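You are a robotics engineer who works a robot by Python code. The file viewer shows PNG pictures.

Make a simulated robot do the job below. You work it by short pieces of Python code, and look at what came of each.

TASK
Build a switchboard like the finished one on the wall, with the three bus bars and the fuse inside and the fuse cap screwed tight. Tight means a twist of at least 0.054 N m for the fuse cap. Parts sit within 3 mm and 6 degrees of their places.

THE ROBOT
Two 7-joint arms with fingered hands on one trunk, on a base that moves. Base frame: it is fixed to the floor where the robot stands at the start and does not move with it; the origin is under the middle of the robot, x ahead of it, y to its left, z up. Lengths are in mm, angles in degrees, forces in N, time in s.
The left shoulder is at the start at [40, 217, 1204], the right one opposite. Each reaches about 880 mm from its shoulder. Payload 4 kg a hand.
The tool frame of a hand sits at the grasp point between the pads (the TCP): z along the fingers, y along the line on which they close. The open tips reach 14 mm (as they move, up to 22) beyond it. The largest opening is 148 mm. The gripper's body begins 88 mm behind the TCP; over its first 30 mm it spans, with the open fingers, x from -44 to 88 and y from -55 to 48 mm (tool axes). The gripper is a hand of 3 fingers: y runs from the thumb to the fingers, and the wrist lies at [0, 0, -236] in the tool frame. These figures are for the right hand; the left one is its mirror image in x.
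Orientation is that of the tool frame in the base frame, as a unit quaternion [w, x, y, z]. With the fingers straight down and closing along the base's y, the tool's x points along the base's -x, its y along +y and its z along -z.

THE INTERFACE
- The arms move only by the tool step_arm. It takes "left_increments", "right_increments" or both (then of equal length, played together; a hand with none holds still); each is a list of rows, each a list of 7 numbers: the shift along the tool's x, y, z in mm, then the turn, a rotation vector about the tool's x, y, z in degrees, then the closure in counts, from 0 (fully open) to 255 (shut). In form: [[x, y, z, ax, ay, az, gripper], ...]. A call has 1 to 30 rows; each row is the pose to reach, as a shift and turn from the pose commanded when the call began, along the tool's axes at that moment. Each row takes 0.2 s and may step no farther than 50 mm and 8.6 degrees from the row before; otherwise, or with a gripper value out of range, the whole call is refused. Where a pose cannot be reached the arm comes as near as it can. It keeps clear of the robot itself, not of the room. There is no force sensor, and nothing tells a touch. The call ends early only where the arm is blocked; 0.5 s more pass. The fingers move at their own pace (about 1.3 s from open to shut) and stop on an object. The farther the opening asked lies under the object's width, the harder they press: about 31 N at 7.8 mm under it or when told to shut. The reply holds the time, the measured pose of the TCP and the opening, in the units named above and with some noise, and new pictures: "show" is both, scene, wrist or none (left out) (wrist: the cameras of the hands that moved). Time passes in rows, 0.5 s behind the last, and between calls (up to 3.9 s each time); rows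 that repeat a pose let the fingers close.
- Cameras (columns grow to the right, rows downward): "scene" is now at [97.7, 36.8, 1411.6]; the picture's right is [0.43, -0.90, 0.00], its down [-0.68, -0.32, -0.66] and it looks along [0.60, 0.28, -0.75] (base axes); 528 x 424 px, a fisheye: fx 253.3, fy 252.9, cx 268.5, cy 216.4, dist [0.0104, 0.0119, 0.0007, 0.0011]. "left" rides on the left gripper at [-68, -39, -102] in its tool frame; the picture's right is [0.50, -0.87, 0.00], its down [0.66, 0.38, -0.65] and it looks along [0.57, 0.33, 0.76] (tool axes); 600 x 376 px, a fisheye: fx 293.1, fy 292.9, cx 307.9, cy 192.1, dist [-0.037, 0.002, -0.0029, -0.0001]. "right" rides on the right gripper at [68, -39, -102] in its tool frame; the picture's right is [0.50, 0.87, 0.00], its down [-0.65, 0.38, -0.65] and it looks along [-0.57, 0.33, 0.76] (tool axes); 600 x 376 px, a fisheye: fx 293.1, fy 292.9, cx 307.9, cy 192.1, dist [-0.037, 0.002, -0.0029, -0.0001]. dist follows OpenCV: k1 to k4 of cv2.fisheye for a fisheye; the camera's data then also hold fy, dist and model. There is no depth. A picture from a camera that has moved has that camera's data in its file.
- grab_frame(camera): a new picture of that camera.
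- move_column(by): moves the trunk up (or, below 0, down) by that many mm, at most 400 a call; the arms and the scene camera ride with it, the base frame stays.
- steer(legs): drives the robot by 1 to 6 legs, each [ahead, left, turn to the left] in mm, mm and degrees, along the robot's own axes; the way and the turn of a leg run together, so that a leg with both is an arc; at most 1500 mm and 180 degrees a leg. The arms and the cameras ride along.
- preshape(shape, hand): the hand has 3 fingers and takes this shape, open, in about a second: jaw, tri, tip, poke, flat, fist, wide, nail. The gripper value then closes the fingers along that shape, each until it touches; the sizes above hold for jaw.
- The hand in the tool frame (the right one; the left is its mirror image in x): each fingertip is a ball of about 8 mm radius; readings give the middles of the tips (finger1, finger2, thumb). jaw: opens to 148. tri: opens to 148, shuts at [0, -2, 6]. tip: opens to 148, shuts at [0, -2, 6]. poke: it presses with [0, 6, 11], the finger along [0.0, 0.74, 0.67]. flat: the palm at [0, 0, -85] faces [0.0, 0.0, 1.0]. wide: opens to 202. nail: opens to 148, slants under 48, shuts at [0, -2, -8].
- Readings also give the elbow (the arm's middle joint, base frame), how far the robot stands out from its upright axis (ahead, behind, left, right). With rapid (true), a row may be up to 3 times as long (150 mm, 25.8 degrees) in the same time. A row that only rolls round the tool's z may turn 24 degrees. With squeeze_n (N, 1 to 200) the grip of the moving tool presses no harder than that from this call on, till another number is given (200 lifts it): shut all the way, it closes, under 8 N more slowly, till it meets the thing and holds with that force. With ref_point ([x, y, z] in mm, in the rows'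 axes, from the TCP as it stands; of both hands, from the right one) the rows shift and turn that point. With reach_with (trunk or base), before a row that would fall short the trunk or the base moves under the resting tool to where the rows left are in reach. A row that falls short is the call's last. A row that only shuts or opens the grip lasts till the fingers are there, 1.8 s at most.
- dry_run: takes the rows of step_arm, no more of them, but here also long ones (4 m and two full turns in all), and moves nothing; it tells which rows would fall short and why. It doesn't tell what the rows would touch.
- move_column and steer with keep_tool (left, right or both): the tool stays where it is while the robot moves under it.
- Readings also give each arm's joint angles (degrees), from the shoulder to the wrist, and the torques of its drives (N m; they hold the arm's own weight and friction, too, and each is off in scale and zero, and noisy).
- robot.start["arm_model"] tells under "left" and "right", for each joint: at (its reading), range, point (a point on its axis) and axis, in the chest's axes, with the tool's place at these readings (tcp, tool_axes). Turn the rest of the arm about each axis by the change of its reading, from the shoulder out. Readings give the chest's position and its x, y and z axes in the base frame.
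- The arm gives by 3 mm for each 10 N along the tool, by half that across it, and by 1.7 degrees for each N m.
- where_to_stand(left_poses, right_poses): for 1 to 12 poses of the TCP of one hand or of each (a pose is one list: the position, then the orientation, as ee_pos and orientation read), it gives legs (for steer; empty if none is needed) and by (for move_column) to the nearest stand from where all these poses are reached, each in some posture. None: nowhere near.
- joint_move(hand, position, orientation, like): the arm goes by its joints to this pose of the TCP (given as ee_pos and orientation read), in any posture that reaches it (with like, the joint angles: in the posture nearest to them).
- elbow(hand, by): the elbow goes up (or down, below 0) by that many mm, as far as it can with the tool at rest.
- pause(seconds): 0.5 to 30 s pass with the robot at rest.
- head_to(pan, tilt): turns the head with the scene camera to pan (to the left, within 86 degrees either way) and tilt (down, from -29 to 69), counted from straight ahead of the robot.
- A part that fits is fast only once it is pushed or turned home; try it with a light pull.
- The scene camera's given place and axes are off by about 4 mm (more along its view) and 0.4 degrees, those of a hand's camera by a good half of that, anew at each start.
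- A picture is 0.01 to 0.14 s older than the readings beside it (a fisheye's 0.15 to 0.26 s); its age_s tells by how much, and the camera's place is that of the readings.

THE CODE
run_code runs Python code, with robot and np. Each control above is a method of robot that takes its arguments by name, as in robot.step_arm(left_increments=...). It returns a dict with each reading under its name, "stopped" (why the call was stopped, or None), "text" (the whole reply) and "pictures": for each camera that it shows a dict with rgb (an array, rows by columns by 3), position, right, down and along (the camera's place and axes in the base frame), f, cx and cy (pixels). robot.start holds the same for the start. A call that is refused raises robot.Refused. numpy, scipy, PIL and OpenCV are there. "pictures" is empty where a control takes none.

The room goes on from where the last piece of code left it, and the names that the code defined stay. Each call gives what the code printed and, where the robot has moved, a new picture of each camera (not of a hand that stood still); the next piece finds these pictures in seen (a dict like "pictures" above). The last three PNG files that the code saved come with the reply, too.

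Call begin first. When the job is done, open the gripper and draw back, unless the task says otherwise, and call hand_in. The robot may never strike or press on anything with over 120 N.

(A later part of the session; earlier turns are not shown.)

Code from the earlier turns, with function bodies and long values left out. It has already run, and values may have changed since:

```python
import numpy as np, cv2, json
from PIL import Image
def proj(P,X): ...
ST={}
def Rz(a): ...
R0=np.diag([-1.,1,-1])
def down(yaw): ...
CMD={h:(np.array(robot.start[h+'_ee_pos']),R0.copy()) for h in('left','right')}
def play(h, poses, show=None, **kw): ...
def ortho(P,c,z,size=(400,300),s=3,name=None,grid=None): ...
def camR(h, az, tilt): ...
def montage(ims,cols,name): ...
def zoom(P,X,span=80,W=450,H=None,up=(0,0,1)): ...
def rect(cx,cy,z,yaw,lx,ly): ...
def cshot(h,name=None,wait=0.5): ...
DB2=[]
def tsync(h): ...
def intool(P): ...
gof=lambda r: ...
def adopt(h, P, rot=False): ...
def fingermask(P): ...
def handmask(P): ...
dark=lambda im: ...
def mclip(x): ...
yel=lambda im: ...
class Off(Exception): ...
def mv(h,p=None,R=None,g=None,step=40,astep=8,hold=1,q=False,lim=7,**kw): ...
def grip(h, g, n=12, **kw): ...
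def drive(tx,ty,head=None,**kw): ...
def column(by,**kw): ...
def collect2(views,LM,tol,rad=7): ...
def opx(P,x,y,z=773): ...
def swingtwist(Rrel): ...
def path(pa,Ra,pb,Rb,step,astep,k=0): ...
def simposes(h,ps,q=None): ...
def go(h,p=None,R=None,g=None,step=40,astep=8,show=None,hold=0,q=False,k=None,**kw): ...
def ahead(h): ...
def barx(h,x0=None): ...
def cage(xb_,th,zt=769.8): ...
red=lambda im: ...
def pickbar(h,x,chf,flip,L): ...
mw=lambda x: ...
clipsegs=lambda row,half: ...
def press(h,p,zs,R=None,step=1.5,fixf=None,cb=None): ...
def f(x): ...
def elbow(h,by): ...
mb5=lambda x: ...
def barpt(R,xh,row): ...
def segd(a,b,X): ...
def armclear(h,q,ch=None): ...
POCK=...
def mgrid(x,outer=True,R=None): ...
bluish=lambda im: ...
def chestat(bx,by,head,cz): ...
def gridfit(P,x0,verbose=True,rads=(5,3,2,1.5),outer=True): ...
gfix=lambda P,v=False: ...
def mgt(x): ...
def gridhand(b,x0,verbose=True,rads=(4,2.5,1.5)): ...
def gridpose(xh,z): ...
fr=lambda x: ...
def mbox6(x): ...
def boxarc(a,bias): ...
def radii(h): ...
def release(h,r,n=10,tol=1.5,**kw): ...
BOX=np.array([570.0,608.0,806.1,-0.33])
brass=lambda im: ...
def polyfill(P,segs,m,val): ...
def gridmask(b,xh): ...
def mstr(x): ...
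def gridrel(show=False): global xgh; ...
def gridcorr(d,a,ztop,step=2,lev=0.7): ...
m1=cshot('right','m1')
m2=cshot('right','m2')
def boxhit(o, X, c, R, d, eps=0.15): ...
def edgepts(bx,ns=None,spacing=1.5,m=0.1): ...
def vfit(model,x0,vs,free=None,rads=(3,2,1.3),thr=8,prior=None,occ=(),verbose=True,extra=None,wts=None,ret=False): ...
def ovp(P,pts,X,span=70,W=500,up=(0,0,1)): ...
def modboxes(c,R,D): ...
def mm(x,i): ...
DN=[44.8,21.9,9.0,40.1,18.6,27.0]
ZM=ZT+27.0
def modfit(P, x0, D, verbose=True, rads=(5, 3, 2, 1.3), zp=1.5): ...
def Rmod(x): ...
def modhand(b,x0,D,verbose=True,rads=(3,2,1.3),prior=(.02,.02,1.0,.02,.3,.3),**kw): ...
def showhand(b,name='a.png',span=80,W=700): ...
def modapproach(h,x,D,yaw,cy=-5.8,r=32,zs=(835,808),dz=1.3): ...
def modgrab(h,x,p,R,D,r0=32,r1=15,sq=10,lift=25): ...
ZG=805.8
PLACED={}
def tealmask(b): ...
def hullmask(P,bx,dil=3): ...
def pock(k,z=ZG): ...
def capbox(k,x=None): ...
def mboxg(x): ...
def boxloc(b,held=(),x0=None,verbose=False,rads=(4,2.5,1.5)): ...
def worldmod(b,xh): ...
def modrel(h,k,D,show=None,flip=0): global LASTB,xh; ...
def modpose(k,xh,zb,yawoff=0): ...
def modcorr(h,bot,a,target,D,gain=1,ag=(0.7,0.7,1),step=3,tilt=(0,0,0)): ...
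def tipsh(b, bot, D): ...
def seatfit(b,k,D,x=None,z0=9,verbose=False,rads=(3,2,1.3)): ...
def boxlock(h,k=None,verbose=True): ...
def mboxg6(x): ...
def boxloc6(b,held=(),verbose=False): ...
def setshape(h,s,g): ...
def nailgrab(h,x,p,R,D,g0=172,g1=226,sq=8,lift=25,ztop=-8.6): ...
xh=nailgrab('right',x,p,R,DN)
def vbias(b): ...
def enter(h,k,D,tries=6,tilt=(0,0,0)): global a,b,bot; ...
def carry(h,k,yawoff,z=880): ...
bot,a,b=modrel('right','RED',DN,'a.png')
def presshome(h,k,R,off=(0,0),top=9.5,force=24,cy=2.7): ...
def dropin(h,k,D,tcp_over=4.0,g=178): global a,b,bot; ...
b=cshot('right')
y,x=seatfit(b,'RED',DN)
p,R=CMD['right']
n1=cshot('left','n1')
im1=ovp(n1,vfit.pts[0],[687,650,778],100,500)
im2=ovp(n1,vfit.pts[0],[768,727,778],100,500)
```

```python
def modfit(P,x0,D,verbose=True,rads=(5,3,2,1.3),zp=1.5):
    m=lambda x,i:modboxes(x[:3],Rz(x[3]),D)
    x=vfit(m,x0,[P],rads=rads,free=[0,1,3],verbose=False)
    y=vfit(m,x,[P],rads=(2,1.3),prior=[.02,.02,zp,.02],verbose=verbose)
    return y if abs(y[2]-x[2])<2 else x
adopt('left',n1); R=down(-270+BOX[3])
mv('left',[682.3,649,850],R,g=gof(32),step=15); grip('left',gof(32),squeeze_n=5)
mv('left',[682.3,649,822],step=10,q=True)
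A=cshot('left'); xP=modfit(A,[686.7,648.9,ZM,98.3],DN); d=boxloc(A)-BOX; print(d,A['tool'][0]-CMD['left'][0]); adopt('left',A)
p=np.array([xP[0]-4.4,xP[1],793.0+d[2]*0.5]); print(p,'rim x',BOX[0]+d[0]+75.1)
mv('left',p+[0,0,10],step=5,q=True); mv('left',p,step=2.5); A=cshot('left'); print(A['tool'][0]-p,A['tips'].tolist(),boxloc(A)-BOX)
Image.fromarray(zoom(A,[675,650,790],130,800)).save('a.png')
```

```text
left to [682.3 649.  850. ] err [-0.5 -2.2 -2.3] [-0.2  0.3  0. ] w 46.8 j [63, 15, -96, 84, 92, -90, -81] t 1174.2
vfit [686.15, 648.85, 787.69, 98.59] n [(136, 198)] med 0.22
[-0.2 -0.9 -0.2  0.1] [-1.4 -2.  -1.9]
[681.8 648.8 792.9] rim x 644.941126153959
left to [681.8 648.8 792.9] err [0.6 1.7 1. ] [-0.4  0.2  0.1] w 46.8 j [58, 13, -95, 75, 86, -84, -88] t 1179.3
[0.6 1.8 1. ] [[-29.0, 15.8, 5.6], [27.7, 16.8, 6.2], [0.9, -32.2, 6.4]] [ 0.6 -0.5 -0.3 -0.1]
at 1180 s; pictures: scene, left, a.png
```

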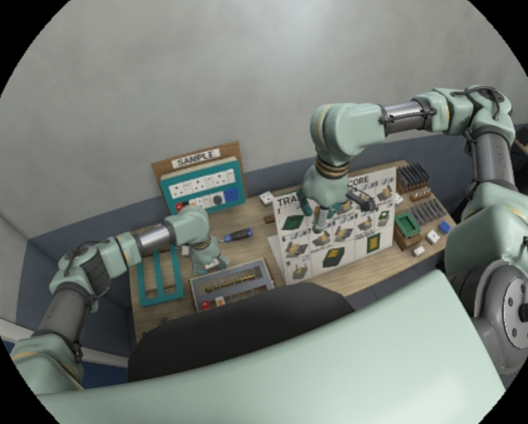

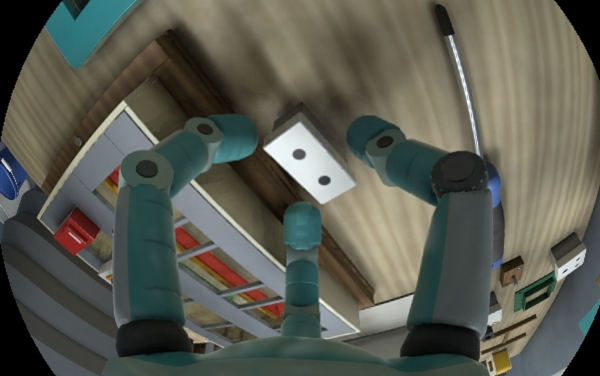

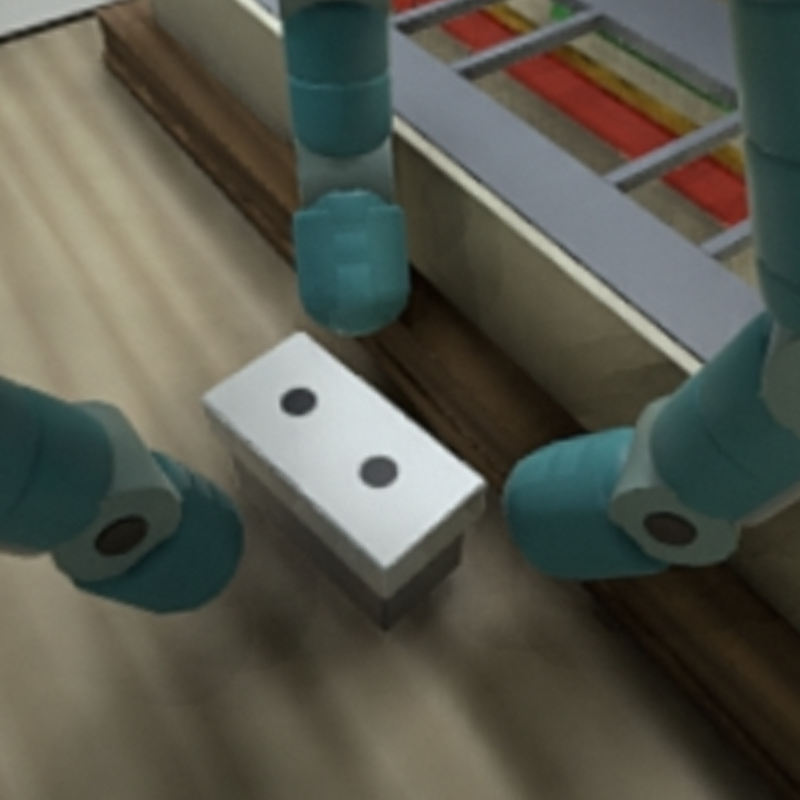

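```python
p=p+[0,-2.5,-1.3]; mv('left',p,q=True)
play('left',[(p,R,g) for g in (178,184,190,196,202,207,212,216,216,216)],squeeze_n=5); print(grip('left',216).tolist())
A=cshot('left'); im1=zoom(A,[686,650,785],90,500)
mv('left',p+[22,0,0.5],step=3); print(ST['left_fingertips'])
assert release('left',32,tol=2)
mv('left',p+[22,0,15],step=3,q=True); mv('left',p+[22,0,45],step=10,q=True)
A=cshot('left'); xP=modfit(A,[709,648,ZM,90],DN,rads=(8,5,3,2,1.3)); montage([im1,ovp(A,vfit.pts[0],[709,648,778],90,500)],2,'a.png')
```

```text
[[-19.1, 10.8, 5.6], [17.2, 9.1, 5.1], [-0.3, -22.6, 5.3]]
left to [703.8 646.3 792.1] err [0.4 2.  0.8] [-0.2  0.2  0.1] w 30.8 j [58, 10, -94, 68, 87, -83, -93] t 1188.0
[[-19.1, 10.8, 5.6], [17.2, 9.1, 5.1], [-0.3, -22.6, 5.3]]
release [31. 31. 31.] 0
vfit [709.53, 645.36, 788.11, 96.61] n [(115, 196)] med 0.12
at 1193 s; pictures: scene, left, a.png
```

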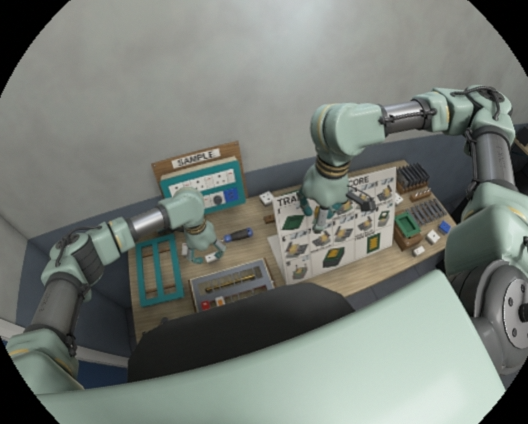

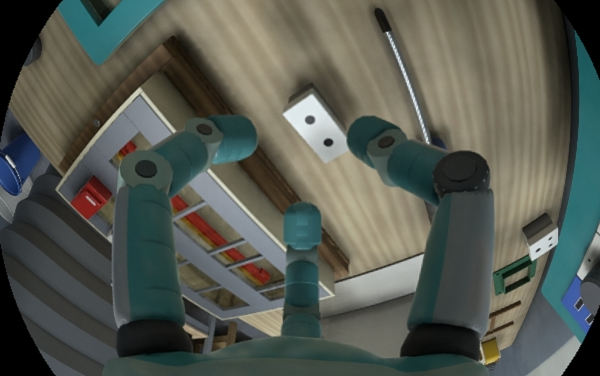

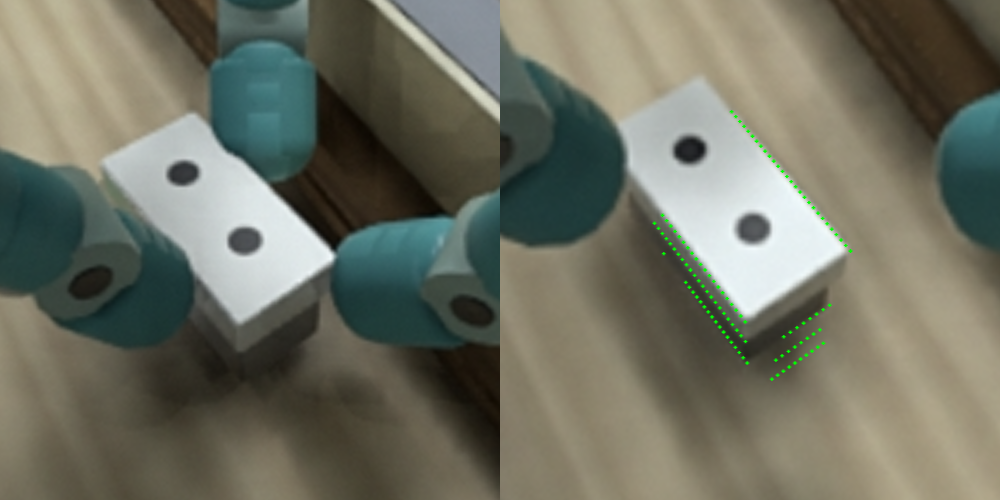

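```python
def coarse(P,x0,D,rng_=10,ya=12):
    g=cv2.GaussianBlur(P['rgb'].astype(np.float32),(0,0),0.8); mk=handmask(P); best=(-1,None); H,W=mk.shape
    dd=np.arange(-rng_,rng_+0.1,1.0); off=np.array([[a,b,0] for a in dd for b in dd])
    for yaw in x0[3]+np.arange(-ya,ya+0.1,2.0):
        sc=np.zeros(len(off)); sides=[]
        for a,b in rect(x0[0],x0[1],x0[2],yaw,D[0],D[1]):
            n=np.cross([0,0,1],(b-a)/np.linalg.norm(b-a)); X=a+np.linspace(0.06,0.94,max(8,int(np.linalg.norm(b-a)/2.5)))[:,None]*(b-a); v=[]
            for s in (1,-1):
                uv=proj(P,X[None]+off[:,None]+s*0.9*n); iu=np.clip(np.round(uv[...,0]).astype(int),0,W-1); iv=np.clip(np.round(uv[...,1]).astype(int),0,H-1); v.append((g[iv,iu],mk[iv,iu]))
            d=np.sqrt(np.linalg.norm(v[0][0]-v[1][0],axis=-1)); d=np.where(v[0][1]|v[1][1],4.0,d); sc+=d.mean(1)
        j=sc.argmax()
        if sc[j]>best[0]: best=(sc[j],np.array([x0[0]+off[j,0],x0[1]+off[j,1],x0[2],yaw]))
    return best[1]
def modfit(P,x0,D,verbose=True,rads=(2.5,2,1.3),zp=1.5,rng_=8,ya=8):
    P['hm']=tealmask(P)|(fingermask(P)&(np.arange(376)[:,None]>235))
    m=lambda x,i:modboxes(x[:3],Rz(x[3]),D); x=coarse(P,x0,D,rng_,ya)
    x=vfit(m,x,[P],rads=rads,free=[0,1,3],verbose=False)
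    y=vfit(m,x,[P],rads=(2,1.3),prior=[.02,.02,zp,.02],verbose=verbose)
    return y if abs(y[2]-x[2])<2 else x
xP=modfit(A,[709,645,ZM,96],DN,rng_=12,ya=14); im1=ovp(A,vfit.pts[0],[709,645,778],90,500)
xA=modfit(n1,[768,727,ZM,-10],DN); montage([im1,ovp(n1,vfit.pts[0],[768,727,778],90,500)],2,'c.png')
mv('left',CMD['left'][0]+[0,0,10],q=True); setshape('left','nail',172)
x,p,R=modapproach('left',xP,DN,xP[3]-360,zs=(825,800),dz=-8.6); print(x,p)
xh=nailgrab('left',x,p,R,DN)
```

```text
vfit [710.11, 639.56, 787.89, 96.18] n [(168, 199)] med 0.19
vfit [770.11, 724.42, 785.48, -12.09] n [(116, 124)] med 0.27
vfit [709.19, 640.48, 788.24, 96.26] n [(143, 197)] med 0.19
  moved [-0.9  0.9  0.3  0.1] err [-0.2  2.6  2.3]
vfit [710.8, 641.02, 788.29, 96.15] n [(170, 200)] med 0.28
  moved [ 1.6  0.5  0.1 -0.1] err [ 1.6  0.1 -0.1]
[710.8 641.  788.3  96.1] [705.  640.4 779.7]
vfit [-0.55, -5.35, -10.61, 0.07, 1.37, -1.04] n [(161, 205)] med 0.2
  open, in tool [ -0.5  -5.3 -10.6   0.1   1.4  -1. ] err [ 0.  -0.5 -2.2]
   [[-15.6, 10.6, -9.6], [15.9, 9.9, -9.0], [0.5, -23.6, -8.5]]
vfit [-0.19, -6.37, -8.91, 0.01, 1.62, -1.49] n [(123, 204)] med 0.17
   [[-15.6, 10.6, -9.6], [15.9, 9.9, -9.0], [0.5, -23.6, -8.5]]
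at 1211 s; pictures: scene, left, c.png, b.png, a.png
```

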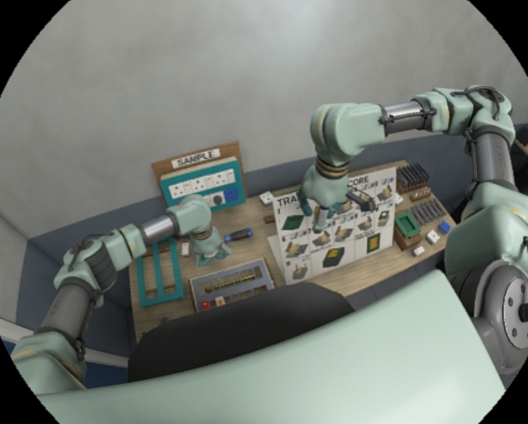

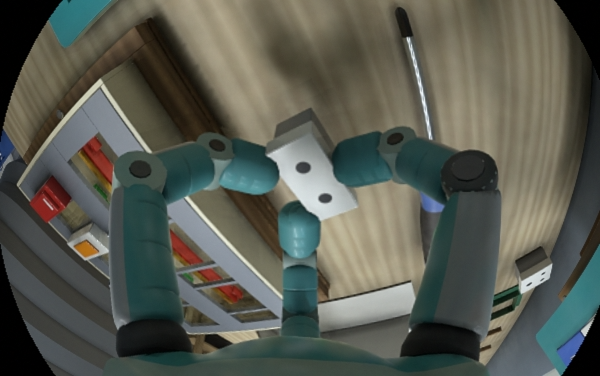

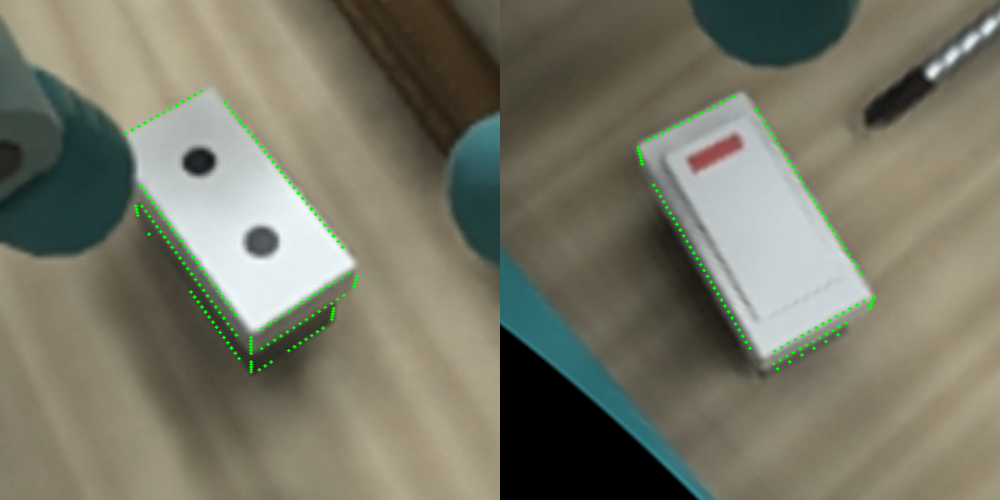

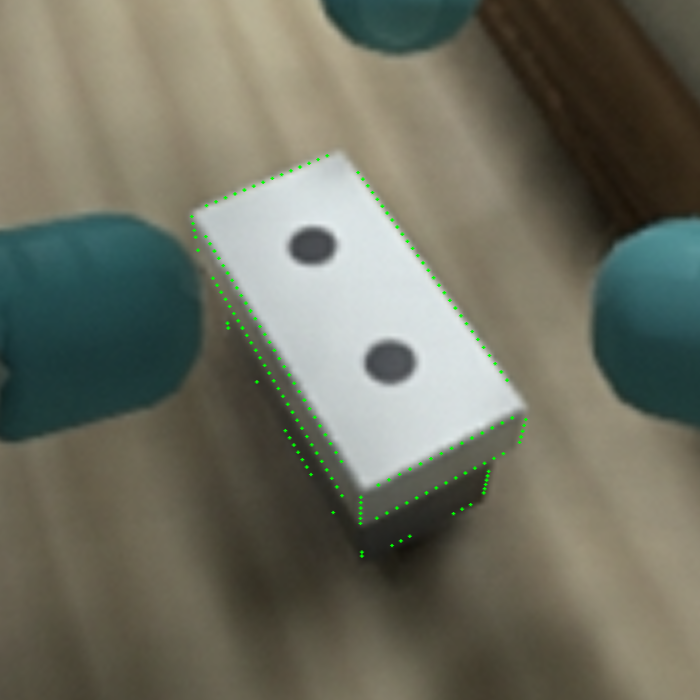

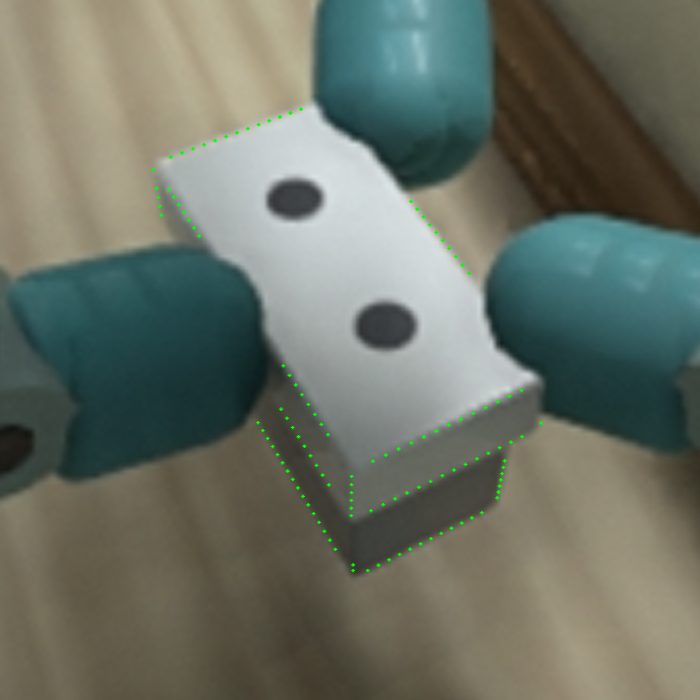

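```python
carry('left','PIN',0); ok=enter('left','PIN',DN,tilt=(1,0,0)); assert ok
y=dropin('left','PIN',DN,tcp_over=11)
```

```text
tool yaw 179.7
left to [537.5 624.  880. ] err [-0.8 -0.6  1.1] [ 0.1  0.3 -0.1] w 25.9 j [64, 15, -105, 116, 86, -98, 45] t 1215.4
bottom [-1.1  0.1 20.7] top [-1.6  0.3 47.7] ang [-0.4 -1.1 -0.4] | frame [ 0.8 -0.3 -1.   0.1] err [-0.8  0.3 -2.2] | xh [-0.3 -5.9 -8.8  0.3  1.1 -0.5]
bottom [-0.2 -0.6  4.5] top [ 0.  -1.  31.5] ang [1.  0.5 0.1] | frame [ 0.9  1.6 -0.4  0.1] err [-1.2  2.1 -1.2] | xh [-0.4 -6.  -8.9  0.3  1.  -0.7]
bottom [ 0.8 -0.1  1.7] top [ 1.  -0.7 28.7] ang [1.1 0.4 0.9] | frame [ 0.7 -0.4 -0.   0.1] err [-1.1  0.3 -0.6] | xh [-0.2 -6.1 -8.9 -0.5  1.2 -0.7]
bottom [ 2.  -0.3 -1.6] top [ 1.7 -1.1 25.4] ang [ 1.6 -0.5  0.1] | frame [-0.  -0.6  0.5  0. ] err [-1.3 -0.2  1.3] | xh [ 0.1 -6.1 -9.  -0.2  1.8 -0.3]
  blocked, offset [0.4 0.6 0. ]
bottom [ 1.   0.3 -2.6] top [ 0.7 -1.6 24.3] ang [ 4.  -0.7 -0.4] | frame [ 0.8 -0.8  0.1  0.2] err [-0.5  0.2 -0.8] | xh [-0.2 -6.1 -8.9  0.2  4.1 -0.1]
bottom [ 1.  -0.  -3.5] top [ 0.7 -1.7 23.4] ang [ 3.5 -0.6 -0.4] | frame [1.2 0.  0.3 0.1] err [-0.5  0.4  0.5] | xh [-0.1 -6.1 -8.8  0.2  3.7 -0.1]
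  IN
bottom [ 1.5 -0.3 -6.9] top [ 1.1 -1.6 20.1] ang [ 2.7 -0.7 -0.2] | frame [ 0.3 -0.1 -0.3  0.1] err [-1.1  0.4  0.4] | xh [-0.  -6.1 -8.5  0.1  2.7 -0. ]
release [29.7 28.9 32.2] 2
PIN seat [ 2.2 -1.3  5.1 -0.1  0.2 -1.7] frame [ 1.8 -1.1  0.2  0.1]
at 1232 s; pictures: scene, left, a.png
```

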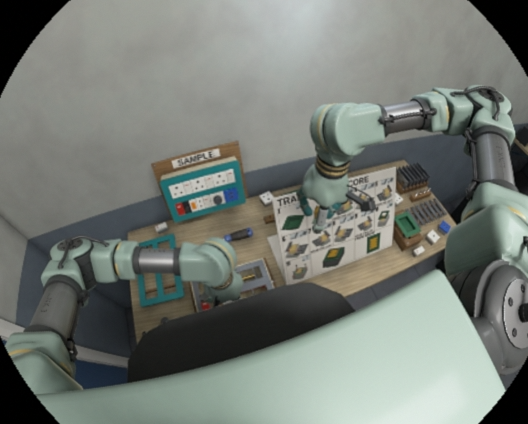

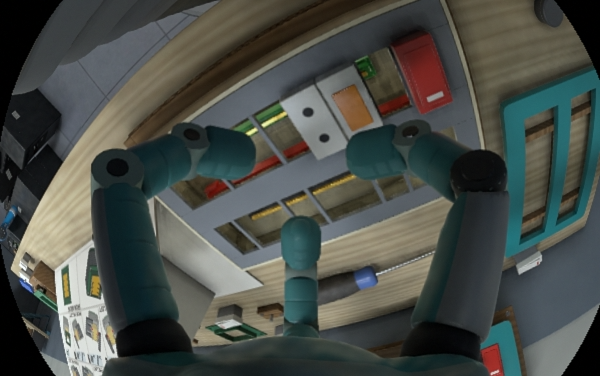

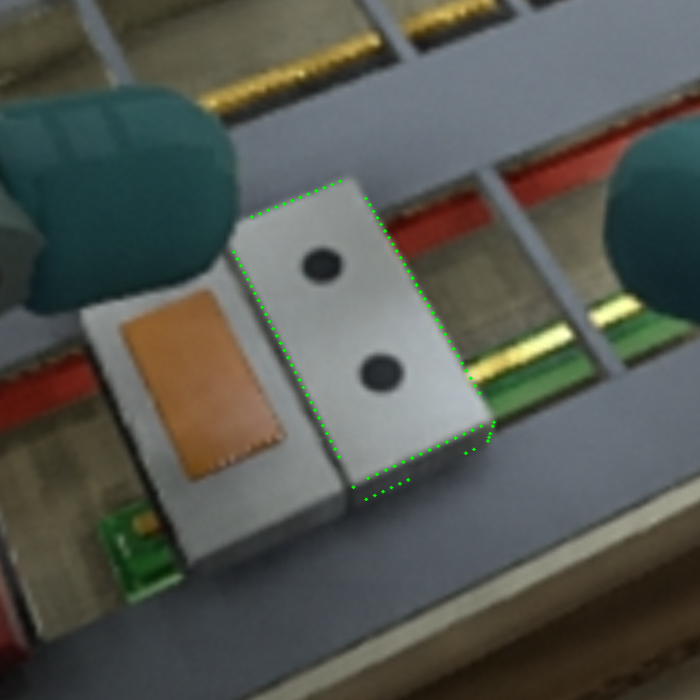

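```python
presshome('left','PIN',down(180+BOX[3]),top=9); PLACED['PIN']=1
mv('left',[560,650,860],down(-150),g=gof(70),step=15); grip('left',gof(70)); Va=cshot('left')
mv('left',[550,660,850],down(-240),step=15); Vb=cshot('left')
mv('left',[520,655,850],down(-100),step=15); Vc=cshot('left')
VV=[]
for P in (Va,Vb,Vc):
    x=boxloc(P); print(x-BOX); P['hm']=fingermask(P); P['bx']=x; VV.append(P)
for k in ('RED','IND','PIN'):
    r,u,n=POCK[k]
    def mk(y,i):
        x=VV[i]['bx']; Rb=Rz(x[3]); o=x[:3]+Rb@np.array([33*r+y[0],22.5*u+y[1],ZG-806.1+y[2]]); return [(o-[0,0,y[5]/2],Rb,y[3:6])]
    y=vfit(mk,[0,0,9,44.5,21.9,9],VV,occ=[(c,R,np.array(d)+[.5,.5,0]) for c,R,d in (capbox(j,VV[0]['bx']) for j in PLACED if j!=k)])
Image.fromarray(ortho(Va,(545,660),814.8,(140,90),7)).save('a.png')
```

```text
true [536.  628.5 837.8] true-cmd [-1.1  0.5 -0.5] frame [ 0.3 -0.1 -0.2 -0.1]
  press z 829.3 true 832.2 (over grid 26.4) F 10 [[-5.5, 2.6, 7.0], [5.2, 3.4, 7.2], [0.3, -7.5, 6.0]]
  press z 825.3 true 831.5 (over grid 25.7) F 21 [[-5.9, 2.1, 5.7], [4.9, 2.5, 6.9], [0.3, -7.5, 6.0]]
  press z 823.8 true 831.5 (over grid 25.7) F 26 [[-5.9, 2.1, 5.7], [4.9, 2.5, 6.9], [0.3, -7.5, 6.0]]
left to [560. 650. 860.] err [ 0.  -0.4 -0.7] [0.  0.2 0. ] w 122.5 j [63, 19, -104, 110, 86, -96, 66] t 1249.7
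left to [550. 660. 850.] err [ 1.5 -1.  -0.9] [0.1 0.1 0. ] w 122.7 j [64, 20, -107, 112, 84, -92, -23] t 1254.1
left to [520. 655. 850.] err [-1.   0.5 -0.8] [-0.2  0.2 -0.1] w 122.7 j [57, 20, -102, 116, 83, -101, 122] t 1258.6
[ 0.2 -0.3 -0.7 -0. ]
[ 0.4 -0.7 -0.5 -0. ]
[ 0.4  0.7 -0.4  0.1]
vfit [-0.03, 0.19, 9.82, 43.85, 21.53, 9.49] n [(139, 147), (127, 127), (134, 147)] med 0.13
vfit [-0.02, 0.27, 9.98, 44.04, 21.33, 9.74] n [(112, 112), (127, 127), (109, 117)] med 0.18
vfit [-0.05, -0.13, 9.92, 44.13, 21.08, 9.02] n [(109, 112), (90, 90), (140, 142)] med 0.15
at 1259 s; pictures: scene, left, a.png
```

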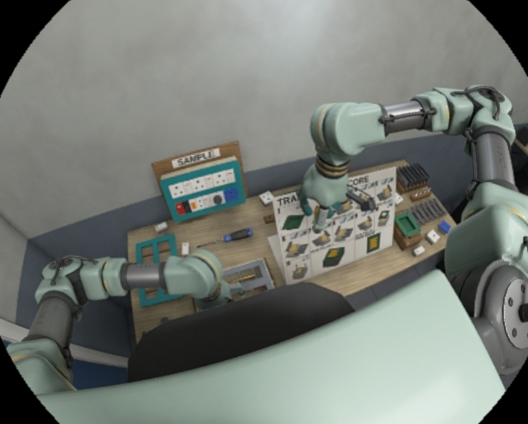

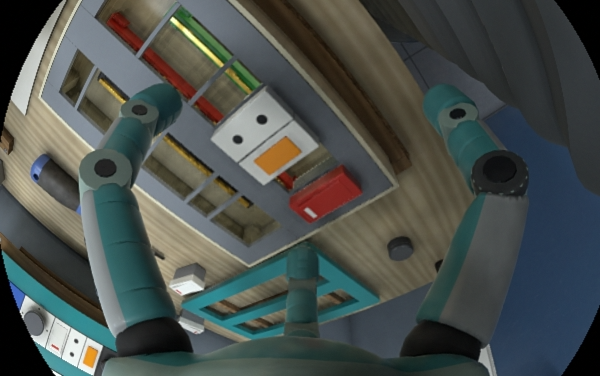

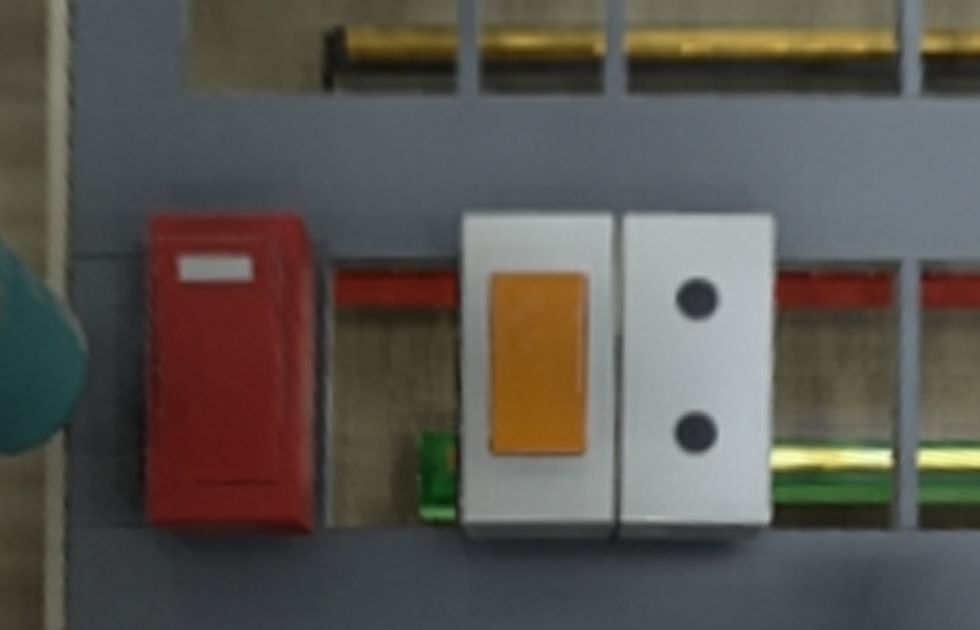

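```python
def mm2(x,i): return modboxes(np.array(x[:3])+(x[10:13] if i else 0),Rz(x[3]),x[4:10])
x=vfit(mm2,[487.7,412,789.5,96.3,44,21.5,9,40,18.5,27,0,0,0],[m2,m1],free=[0,1,2,3,6,7,8,9,10,11,12],prior=[.02]*10+[.2]*3)
hb=[P for P in DB2 if P['hand']=='left' and abs(P['tool'][0][2]-806)<3 and abs(P['tool'][0][0]-705)<3][-1]; Q=intool(hb); Q['hm']=tealmask(hb)
x=vfit(lambda x,i:modboxes(x[:3],Rmod(x),[44,21.5,*x[6:]]),[-.2,-6.4,-9.5,0,1.6,-1.5,9,40,18.5,27],[Q],prior=[.02]*4+[.2,.2]+[.05]*4)
```

```text
vfit [486.26, 411.63, 790.58, 96.35, 44.0, 21.5, 8.96, 39.71, 18.61, 26.61, 0.3, 1.73, 0.69] n [(164, 171), (167, 202)] med 0.1
vfit [-0.47, -6.5, -9.33, -0.17, 1.94, -0.47, 10.2, 41.0, 18.36, 26.45] n [(127, 206)] med 0.08
at 1259 s; pictures: none, as the robot has not moved
```

```python
DN=[44.0,21.5,9.3,40.0,18.5,26.8]; DW=[44.0,44.0,9.3,40.0,41.0,26.8]; ZM=788.4
def capbox(k,x=None):
    x=BOX if x is None else x; r,u,n=POCK[k]; R=Rz(x[3]); return (np.array(x[:3])+R@np.array([33*r,22.5*u,ZG-806.1+5.0]),R,[44.0,22.5*n-1,9.6])
def vbias(b):
    v=b['tool'][0]-b['position']; v[2]=0; return 0.3*v/np.linalg.norm(v)
mv('left',[600,720,900],down(-150),step=25,q=True); mv('right',[500,350,1150],step=30,q=True); column(-110)
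print(CMD['right'][0],CMD['left'][0])
```

```text
Traceback (most recent call last):
  File "code178", line 6, in <module>
    mv('left',[600,720,900],down(-150),step=25,q=True); mv('right',[500,350,1150],step=30,q=True); column(-110)
                                                        ~~^^^^^^^^^^^^^^^^^^^^^^^^^^^^^^^^^^^^^^^
  File "code81", line 8, in mv
    if np.linalg.norm(e)>lim or np.linalg.norm(a)>1.8: raise Off('off course %s %s'%(e,a))
                                                       ^^^^^^^^^^^^^^^^^^^^^^^^^^^^^^^^^^^
Off: off course [ 21.6   6.6 -18.2] [ 0.3  0.7 -0.1]
at 1263 s; pictures: scene, right, left
```

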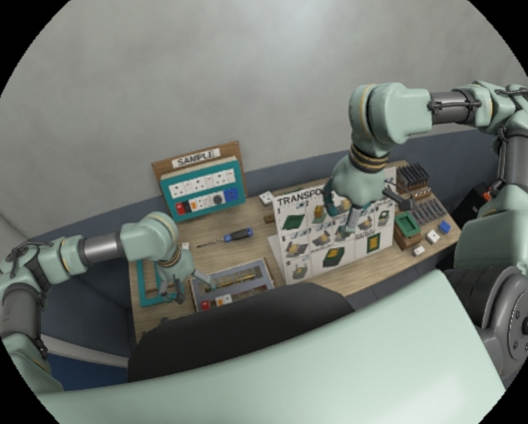

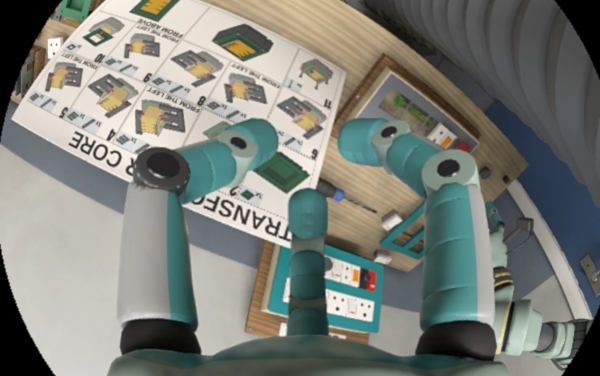

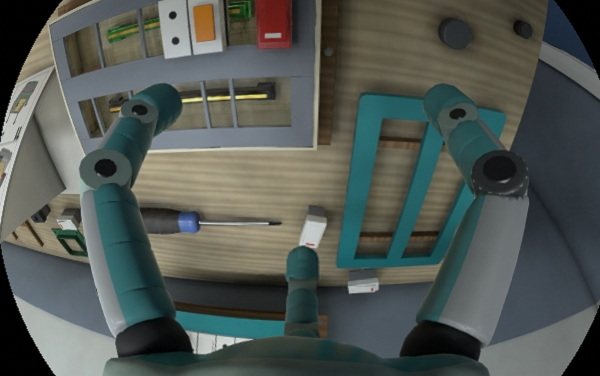

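```python
tsync('right'); column(-110,keep_tool='left'); print(CMD['right'][0],CMD['left'][0])
mv('left',[720,830,880],camR('left',0,10),g=gof(75),step=25); c1=cshot('left','c1')
mv('left',[770,800,850],camR('left',0,0),step=20); c2=cshot('left','c2'); print(ST['stands out'])
mv('left',[740,850,860],camR('left',-90,0),step=20); c3=cshot('left','c3')
Image.fromarray(ortho(c1,(760,820),781,(260,300),3,grid=20)).save('a.png')
Image.fromarray(c2['rgb']).resize((1200,752),Image.BICUBIC).save('b.png')
Image.fromarray(c3['rgb']).resize((1200,752),Image.BICUBIC).save('c.png')
```

```text
column None [-392.0, 114.0] [ 220.   611.5 1221.8]
[ 521.8  355.4 1021.9] [600.3 718.8 901.2]
left to [720. 830. 880.] err [-0.9  0.3 -1.8] [ 0.2  0.2 -0.1] w 134.1 j [78, 36, -91, 86, 122, -107, 24] t 1267.5
left to [770. 800. 850.] err [-0.5 -0.6 -0.7] [ 0.4  0.3 -0. ] w 134.1 j [74, 30, -88, 81, 107, -98, 21] t 1269.4
[644.0, 276.0, 443.0, 595.0]
left to [740. 850. 860.] err [-1.7 -0.5 -2. ] [ 0.2  0.3 -0.1] w 134.1 j [68, 39, -78, 91, 107, -107, -67] t 1272.7
at 1273 s; pictures: scene, right, left, a.png, b.png, c.png
```

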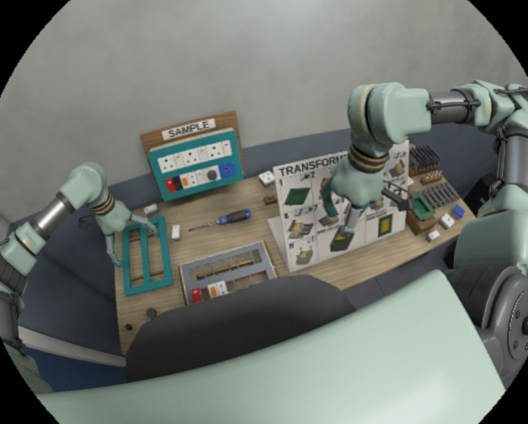

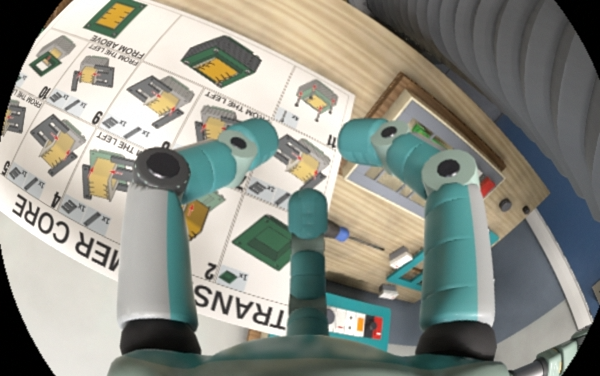

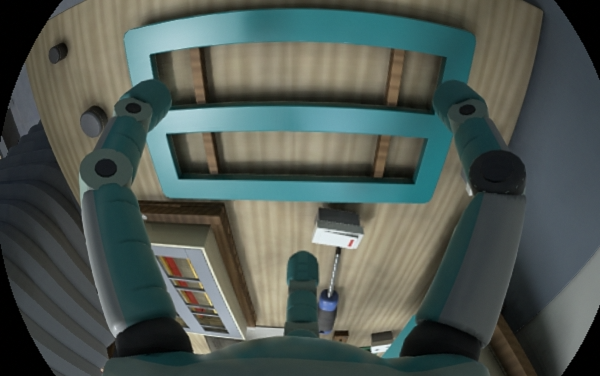

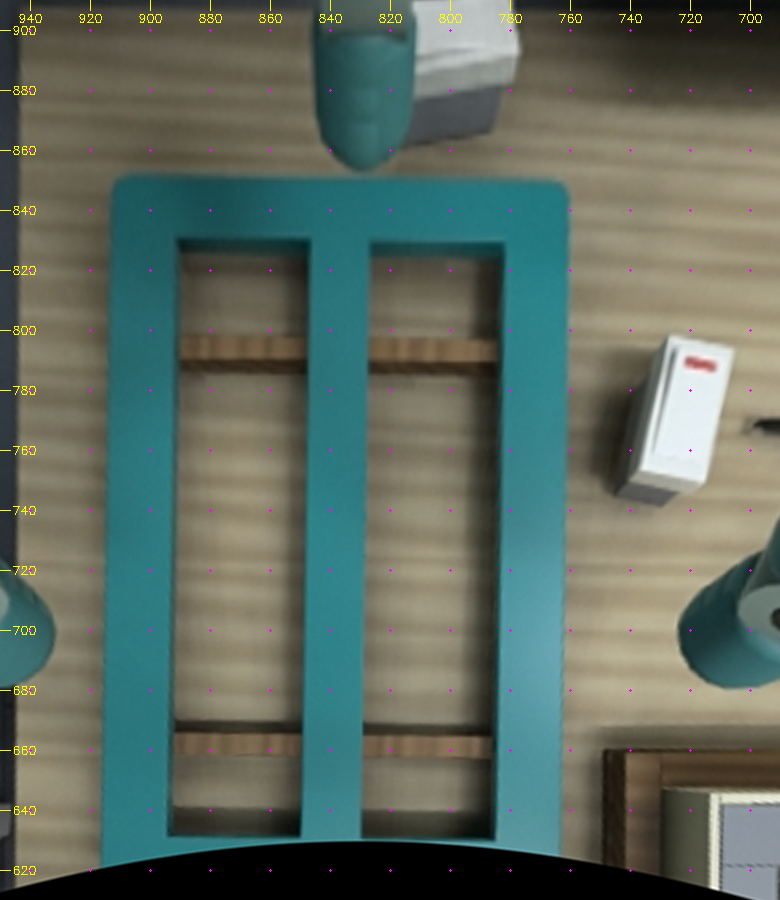

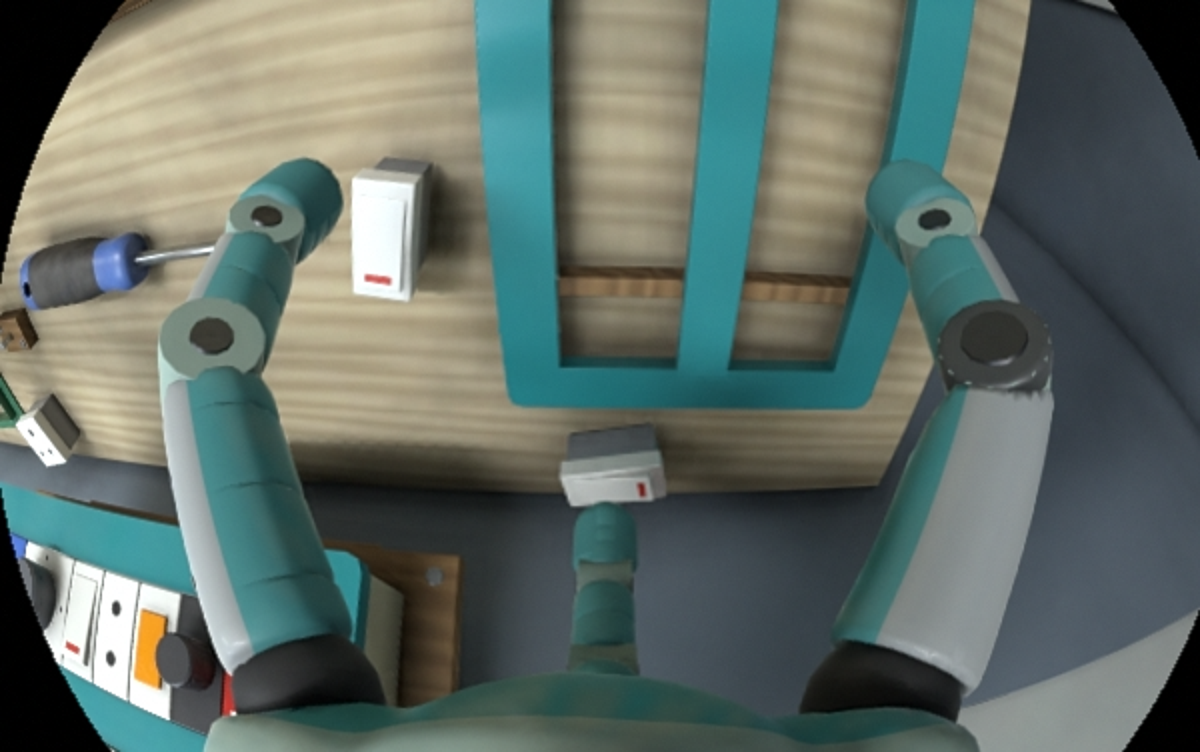

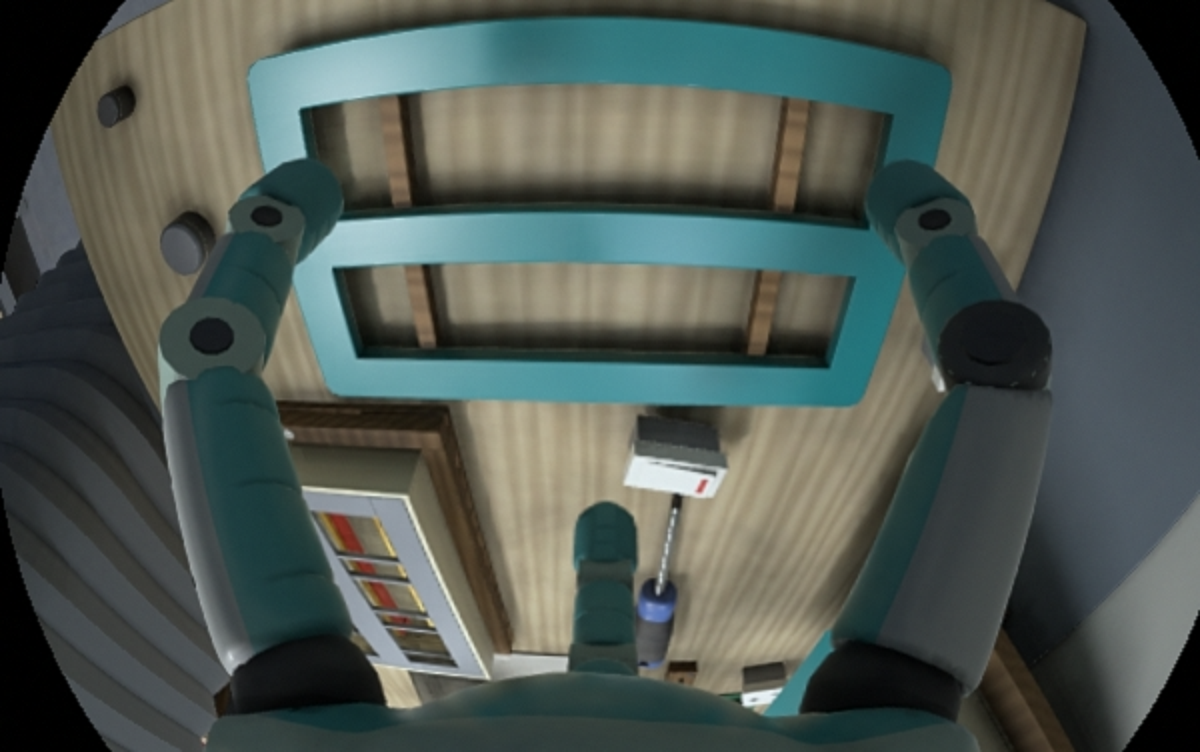

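```python
def nailgrab(h,x,p,R,D,g0=172,g1=226,sq=8,lift=25):
    mv(h,p+[0,0,8],R,step=6,q=True); mv(h,p,R,step=4,q=True)
    A=cshot(h); A['hm']=tealmask(A); t=R.T@(x[:3]-p); xh=modhand(A,[*t,0,0,0],D,prior=(.02,.02,0.7,.02,3,3)); e=A['tool'][0]-p; print('  open, in tool',xh.round(1),'err',e.round(1))
    d=(xh[:3]-t)*[1,1,0.7]
    assert np.abs(d).max()<3.5
    if np.abs(d).max()>0.8: p=p+R@d; mv(h,p,R,q=True)
    gs=list(range(g0+7,g1,7))+[g1]*3
    play(h,[(p,R,g) for g in gs],squeeze_n=sq); print('  ',grip(h,g1).round(1).tolist())
    mv(h,p+[0,0,lift],step=6,q=True); b=cshot(h); b['hm']=tealmask(b); xh=modhand(b,[*t,*xh[3:]],D,rads=(5,3,2,1.3)); print('  ',ST[h+'_fingertips']); showhand(b); return xh
xA=modfit(c2,[769,725,ZM,-12],DN); xB=modfit(c2,[885,800,ZM,82],DN,rng_=14,ya=16)
montage([ovp(c2,vfit.pts[0],[885,800,778],90,500)],1,'c.png')
mv('left',[720,740,860],down(-192),step=25,q=True); setshape('left','nail',172); mv('left',[735,722,822],step=15,q=True)
x,p,R=modapproach('left',xA,DN,xA[3]-180,zs=(815,800),dz=-9.5); print(x,p,ST['stands out'])
xh=nailgrab('left',x,p,R,DN)
```

```text
vfit [768.97, 725.1, 789.83, -12.1] n [(199, 202)] med 0.14
vfit [891.3, 801.86, 788.53, 98.57] n [(112, 143)] med 0.27
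vfit [768.54, 725.29, 790.67, -12.28] n [(190, 197)] med 0.21
  moved [ 0.2 -0.6 -1.4 -0.5] err [ 0.  -0.2 -0.8]
vfit [769.36, 725.61, 789.34, -12.47] n [(194, 200)] med 0.2
  moved [0.2 1.1 0.9 0.1] err [ 0.8  0.9 -1.2]
[769.4 725.6 789.3 -12.5] [768.1 719.9 779.8] [620.0, 276.0, 377.0, 595.0]
vfit [0.02, -5.92, -9.69, -0.57, 0.37, 0.85] n [(191, 204)] med 0.15
  open, in tool [ 0.  -5.9 -9.7 -0.6  0.4  0.9] err [-0.3 -0.5 -0.8]
   [[-15.4, 11.0, -10.3], [15.5, 10.3, -9.1], [-0.4, -23.5, -7.6]]
vfit [-0.09, -6.42, -9.56, -0.42, 0.69, 0.17] n [(116, 204)] med 0.18
   [[-14.7, 10.0, -10.0], [15.5, 10.3, -9.1], [-0.4, -23.5, -7.6]]
at 1293 s; pictures: scene, left, c.png, b.png, a.png
```

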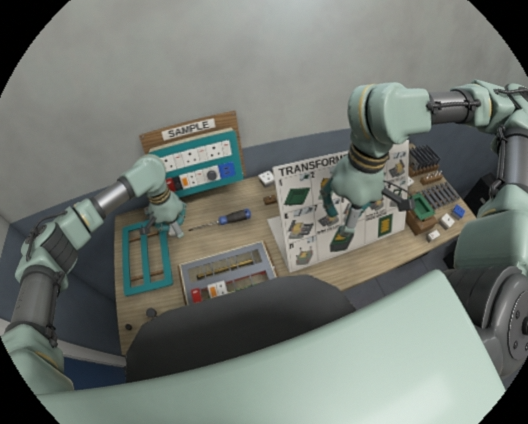

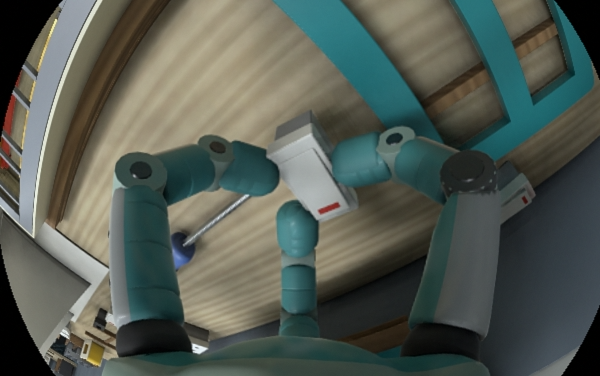

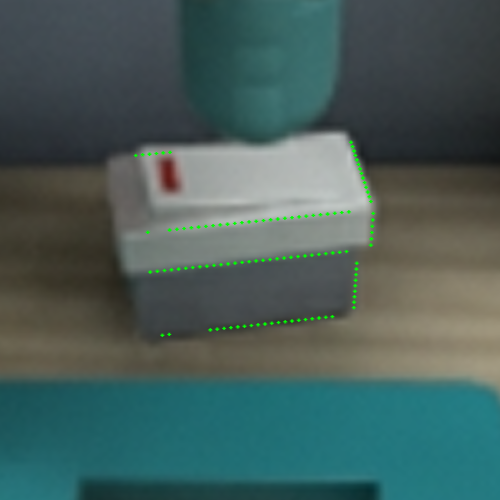

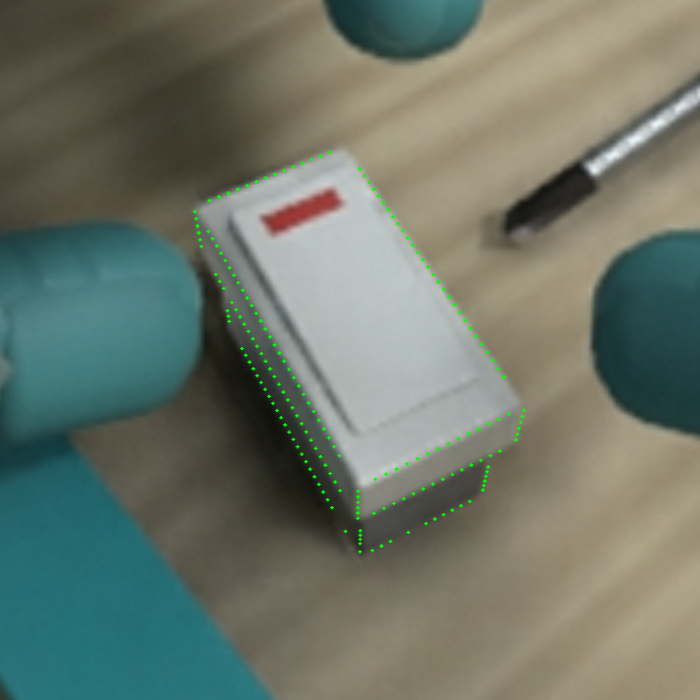

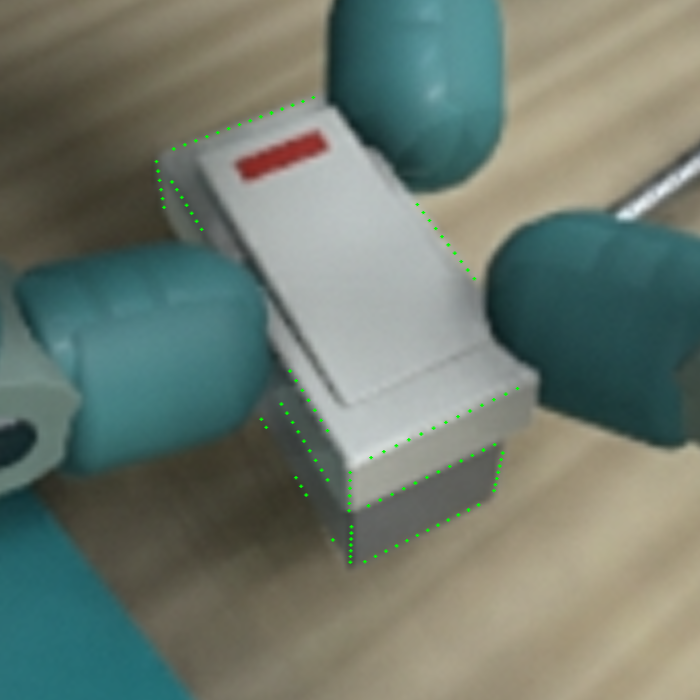

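```python
def modpose(k,xh,zb,yawoff=0):
    Rw=Rz(BOX[3]+yawoff); R=Rw@Rmod(xh).T; c=pock(k)+[0,0,zb+27]; return c-R@xh[:3],R
p,R=CMD['left']; mv('left',p+[-45,0,10],step=12,q=True)
carry('left','W4',0); ok=enter('left','W4',DN,tilt=(0.7,0,0)); assert ok
y=dropin('left','W4',DN,tcp_over=11)
```

```text
tool yaw 179.3
left to [537.  601.6 880. ] err [ 0.3 -0.7  1.4] [0.2 0.1 0.1] w 26.5 j [79, 11, -100, 121, 107, -103, 53] t 1298.2
bottom [-1.4 -1.  22.7] top [-1.2 -1.2 49.5] ang [0.5 0.4 0.5] | frame [ 0.1 -0.2 -0.4 -0. ] err [-1.2 -1.9 -0.1] | xh [-0.  -6.9 -9.7 -0.9  0.9  0.1]
bottom [0.6 1.1 3.6] top [ 0.6  0.5 30.4] ang [ 1.4 -0.  -0.2] | frame [ 0.8  1.2  0.4 -0. ] err [-0.2  0.6  0.3] | xh [-0.  -6.9 -9.7 -0.8  1.4  0.1]
bottom [0.6 0.2 1. ] top [ 0.7 -0.5 27.8] ang [1.4 0.2 0.1] | frame [ 0.7 -0.3 -0.6 -0. ] err [ 0.1 -1.1 -1.3] | xh [-0.1 -6.9 -9.8 -1.   1.8  0.1]
bottom [-0.4  0.3 -1.9] top [-0.4 -0.4 24.9] ang [ 1.4 -0.1 -0. ] | frame [ 1.2  0.  -1.1  0.2] err [-0.3 -0.8 -0.5] | xh [-0.1 -7.  -9.9 -0.9  1.8  0.3]
  blocked, offset [-1.7  1.   0. ]
bottom [ 0.2  0.3 -1.8] top [ 0.8 -0.9 25. ] ang [ 2.5  1.3 -0.1] | frame [ 0.6 -1.5 -1.2  0. ] err [-1.8 -1.7 -1.1] | xh [-0.3 -7.3 -9.7 -0.7  3.1 -1.2]
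bottom [ 0.4  0.2 -2.5] top [ 0.7 -1.  24.2] ang [ 2.5  0.6 -0. ] | frame [ 1.8 -0.7 -0.5  0. ] err [-0.2 -1.3  0.7] | xh [-0.1 -7.3 -9.6 -0.8  3.  -0.8]
bottom [0.3 0.5 0.7] top [ 0.9 -1.2 27.4] ang [3.7 1.2 0.2] | frame [ 1.4 -0.9  0.1 -0. ] err [-0.2 -2.   0.4] | xh [-0.4 -7.6 -9.6 -1.1  4.1 -1.4]
bottom [ 0.3  0.4 -2.8] top [ 0.5 -0.9 24. ] ang [ 2.7  0.5 -0.1] | frame [ 0.6 -0.  -0.7  0. ] err [-1.  -0.6  0.2] | xh [-0.5 -7.5 -9.5 -0.6  3.7 -0.9]
  IN
bottom [ 0.3  0.4 -6.8] top [ 0.6 -0.5 20. ] ang [ 1.9  0.6 -0.1] | frame [ 0.8 -0.6 -0.5  0.2] err [-1.  -0.9  0.1] | xh [-0.3 -7.6 -9.5 -0.7  3.3 -0.8]
release [29.3 29.9 32. ] 1
W4 seat [ 0.6 -0.4  8.2  0.1  1.  -1.5] frame [ 0.8 -0.6 -1.   0. ]
at 1318 s; pictures: scene, left, a.png
```

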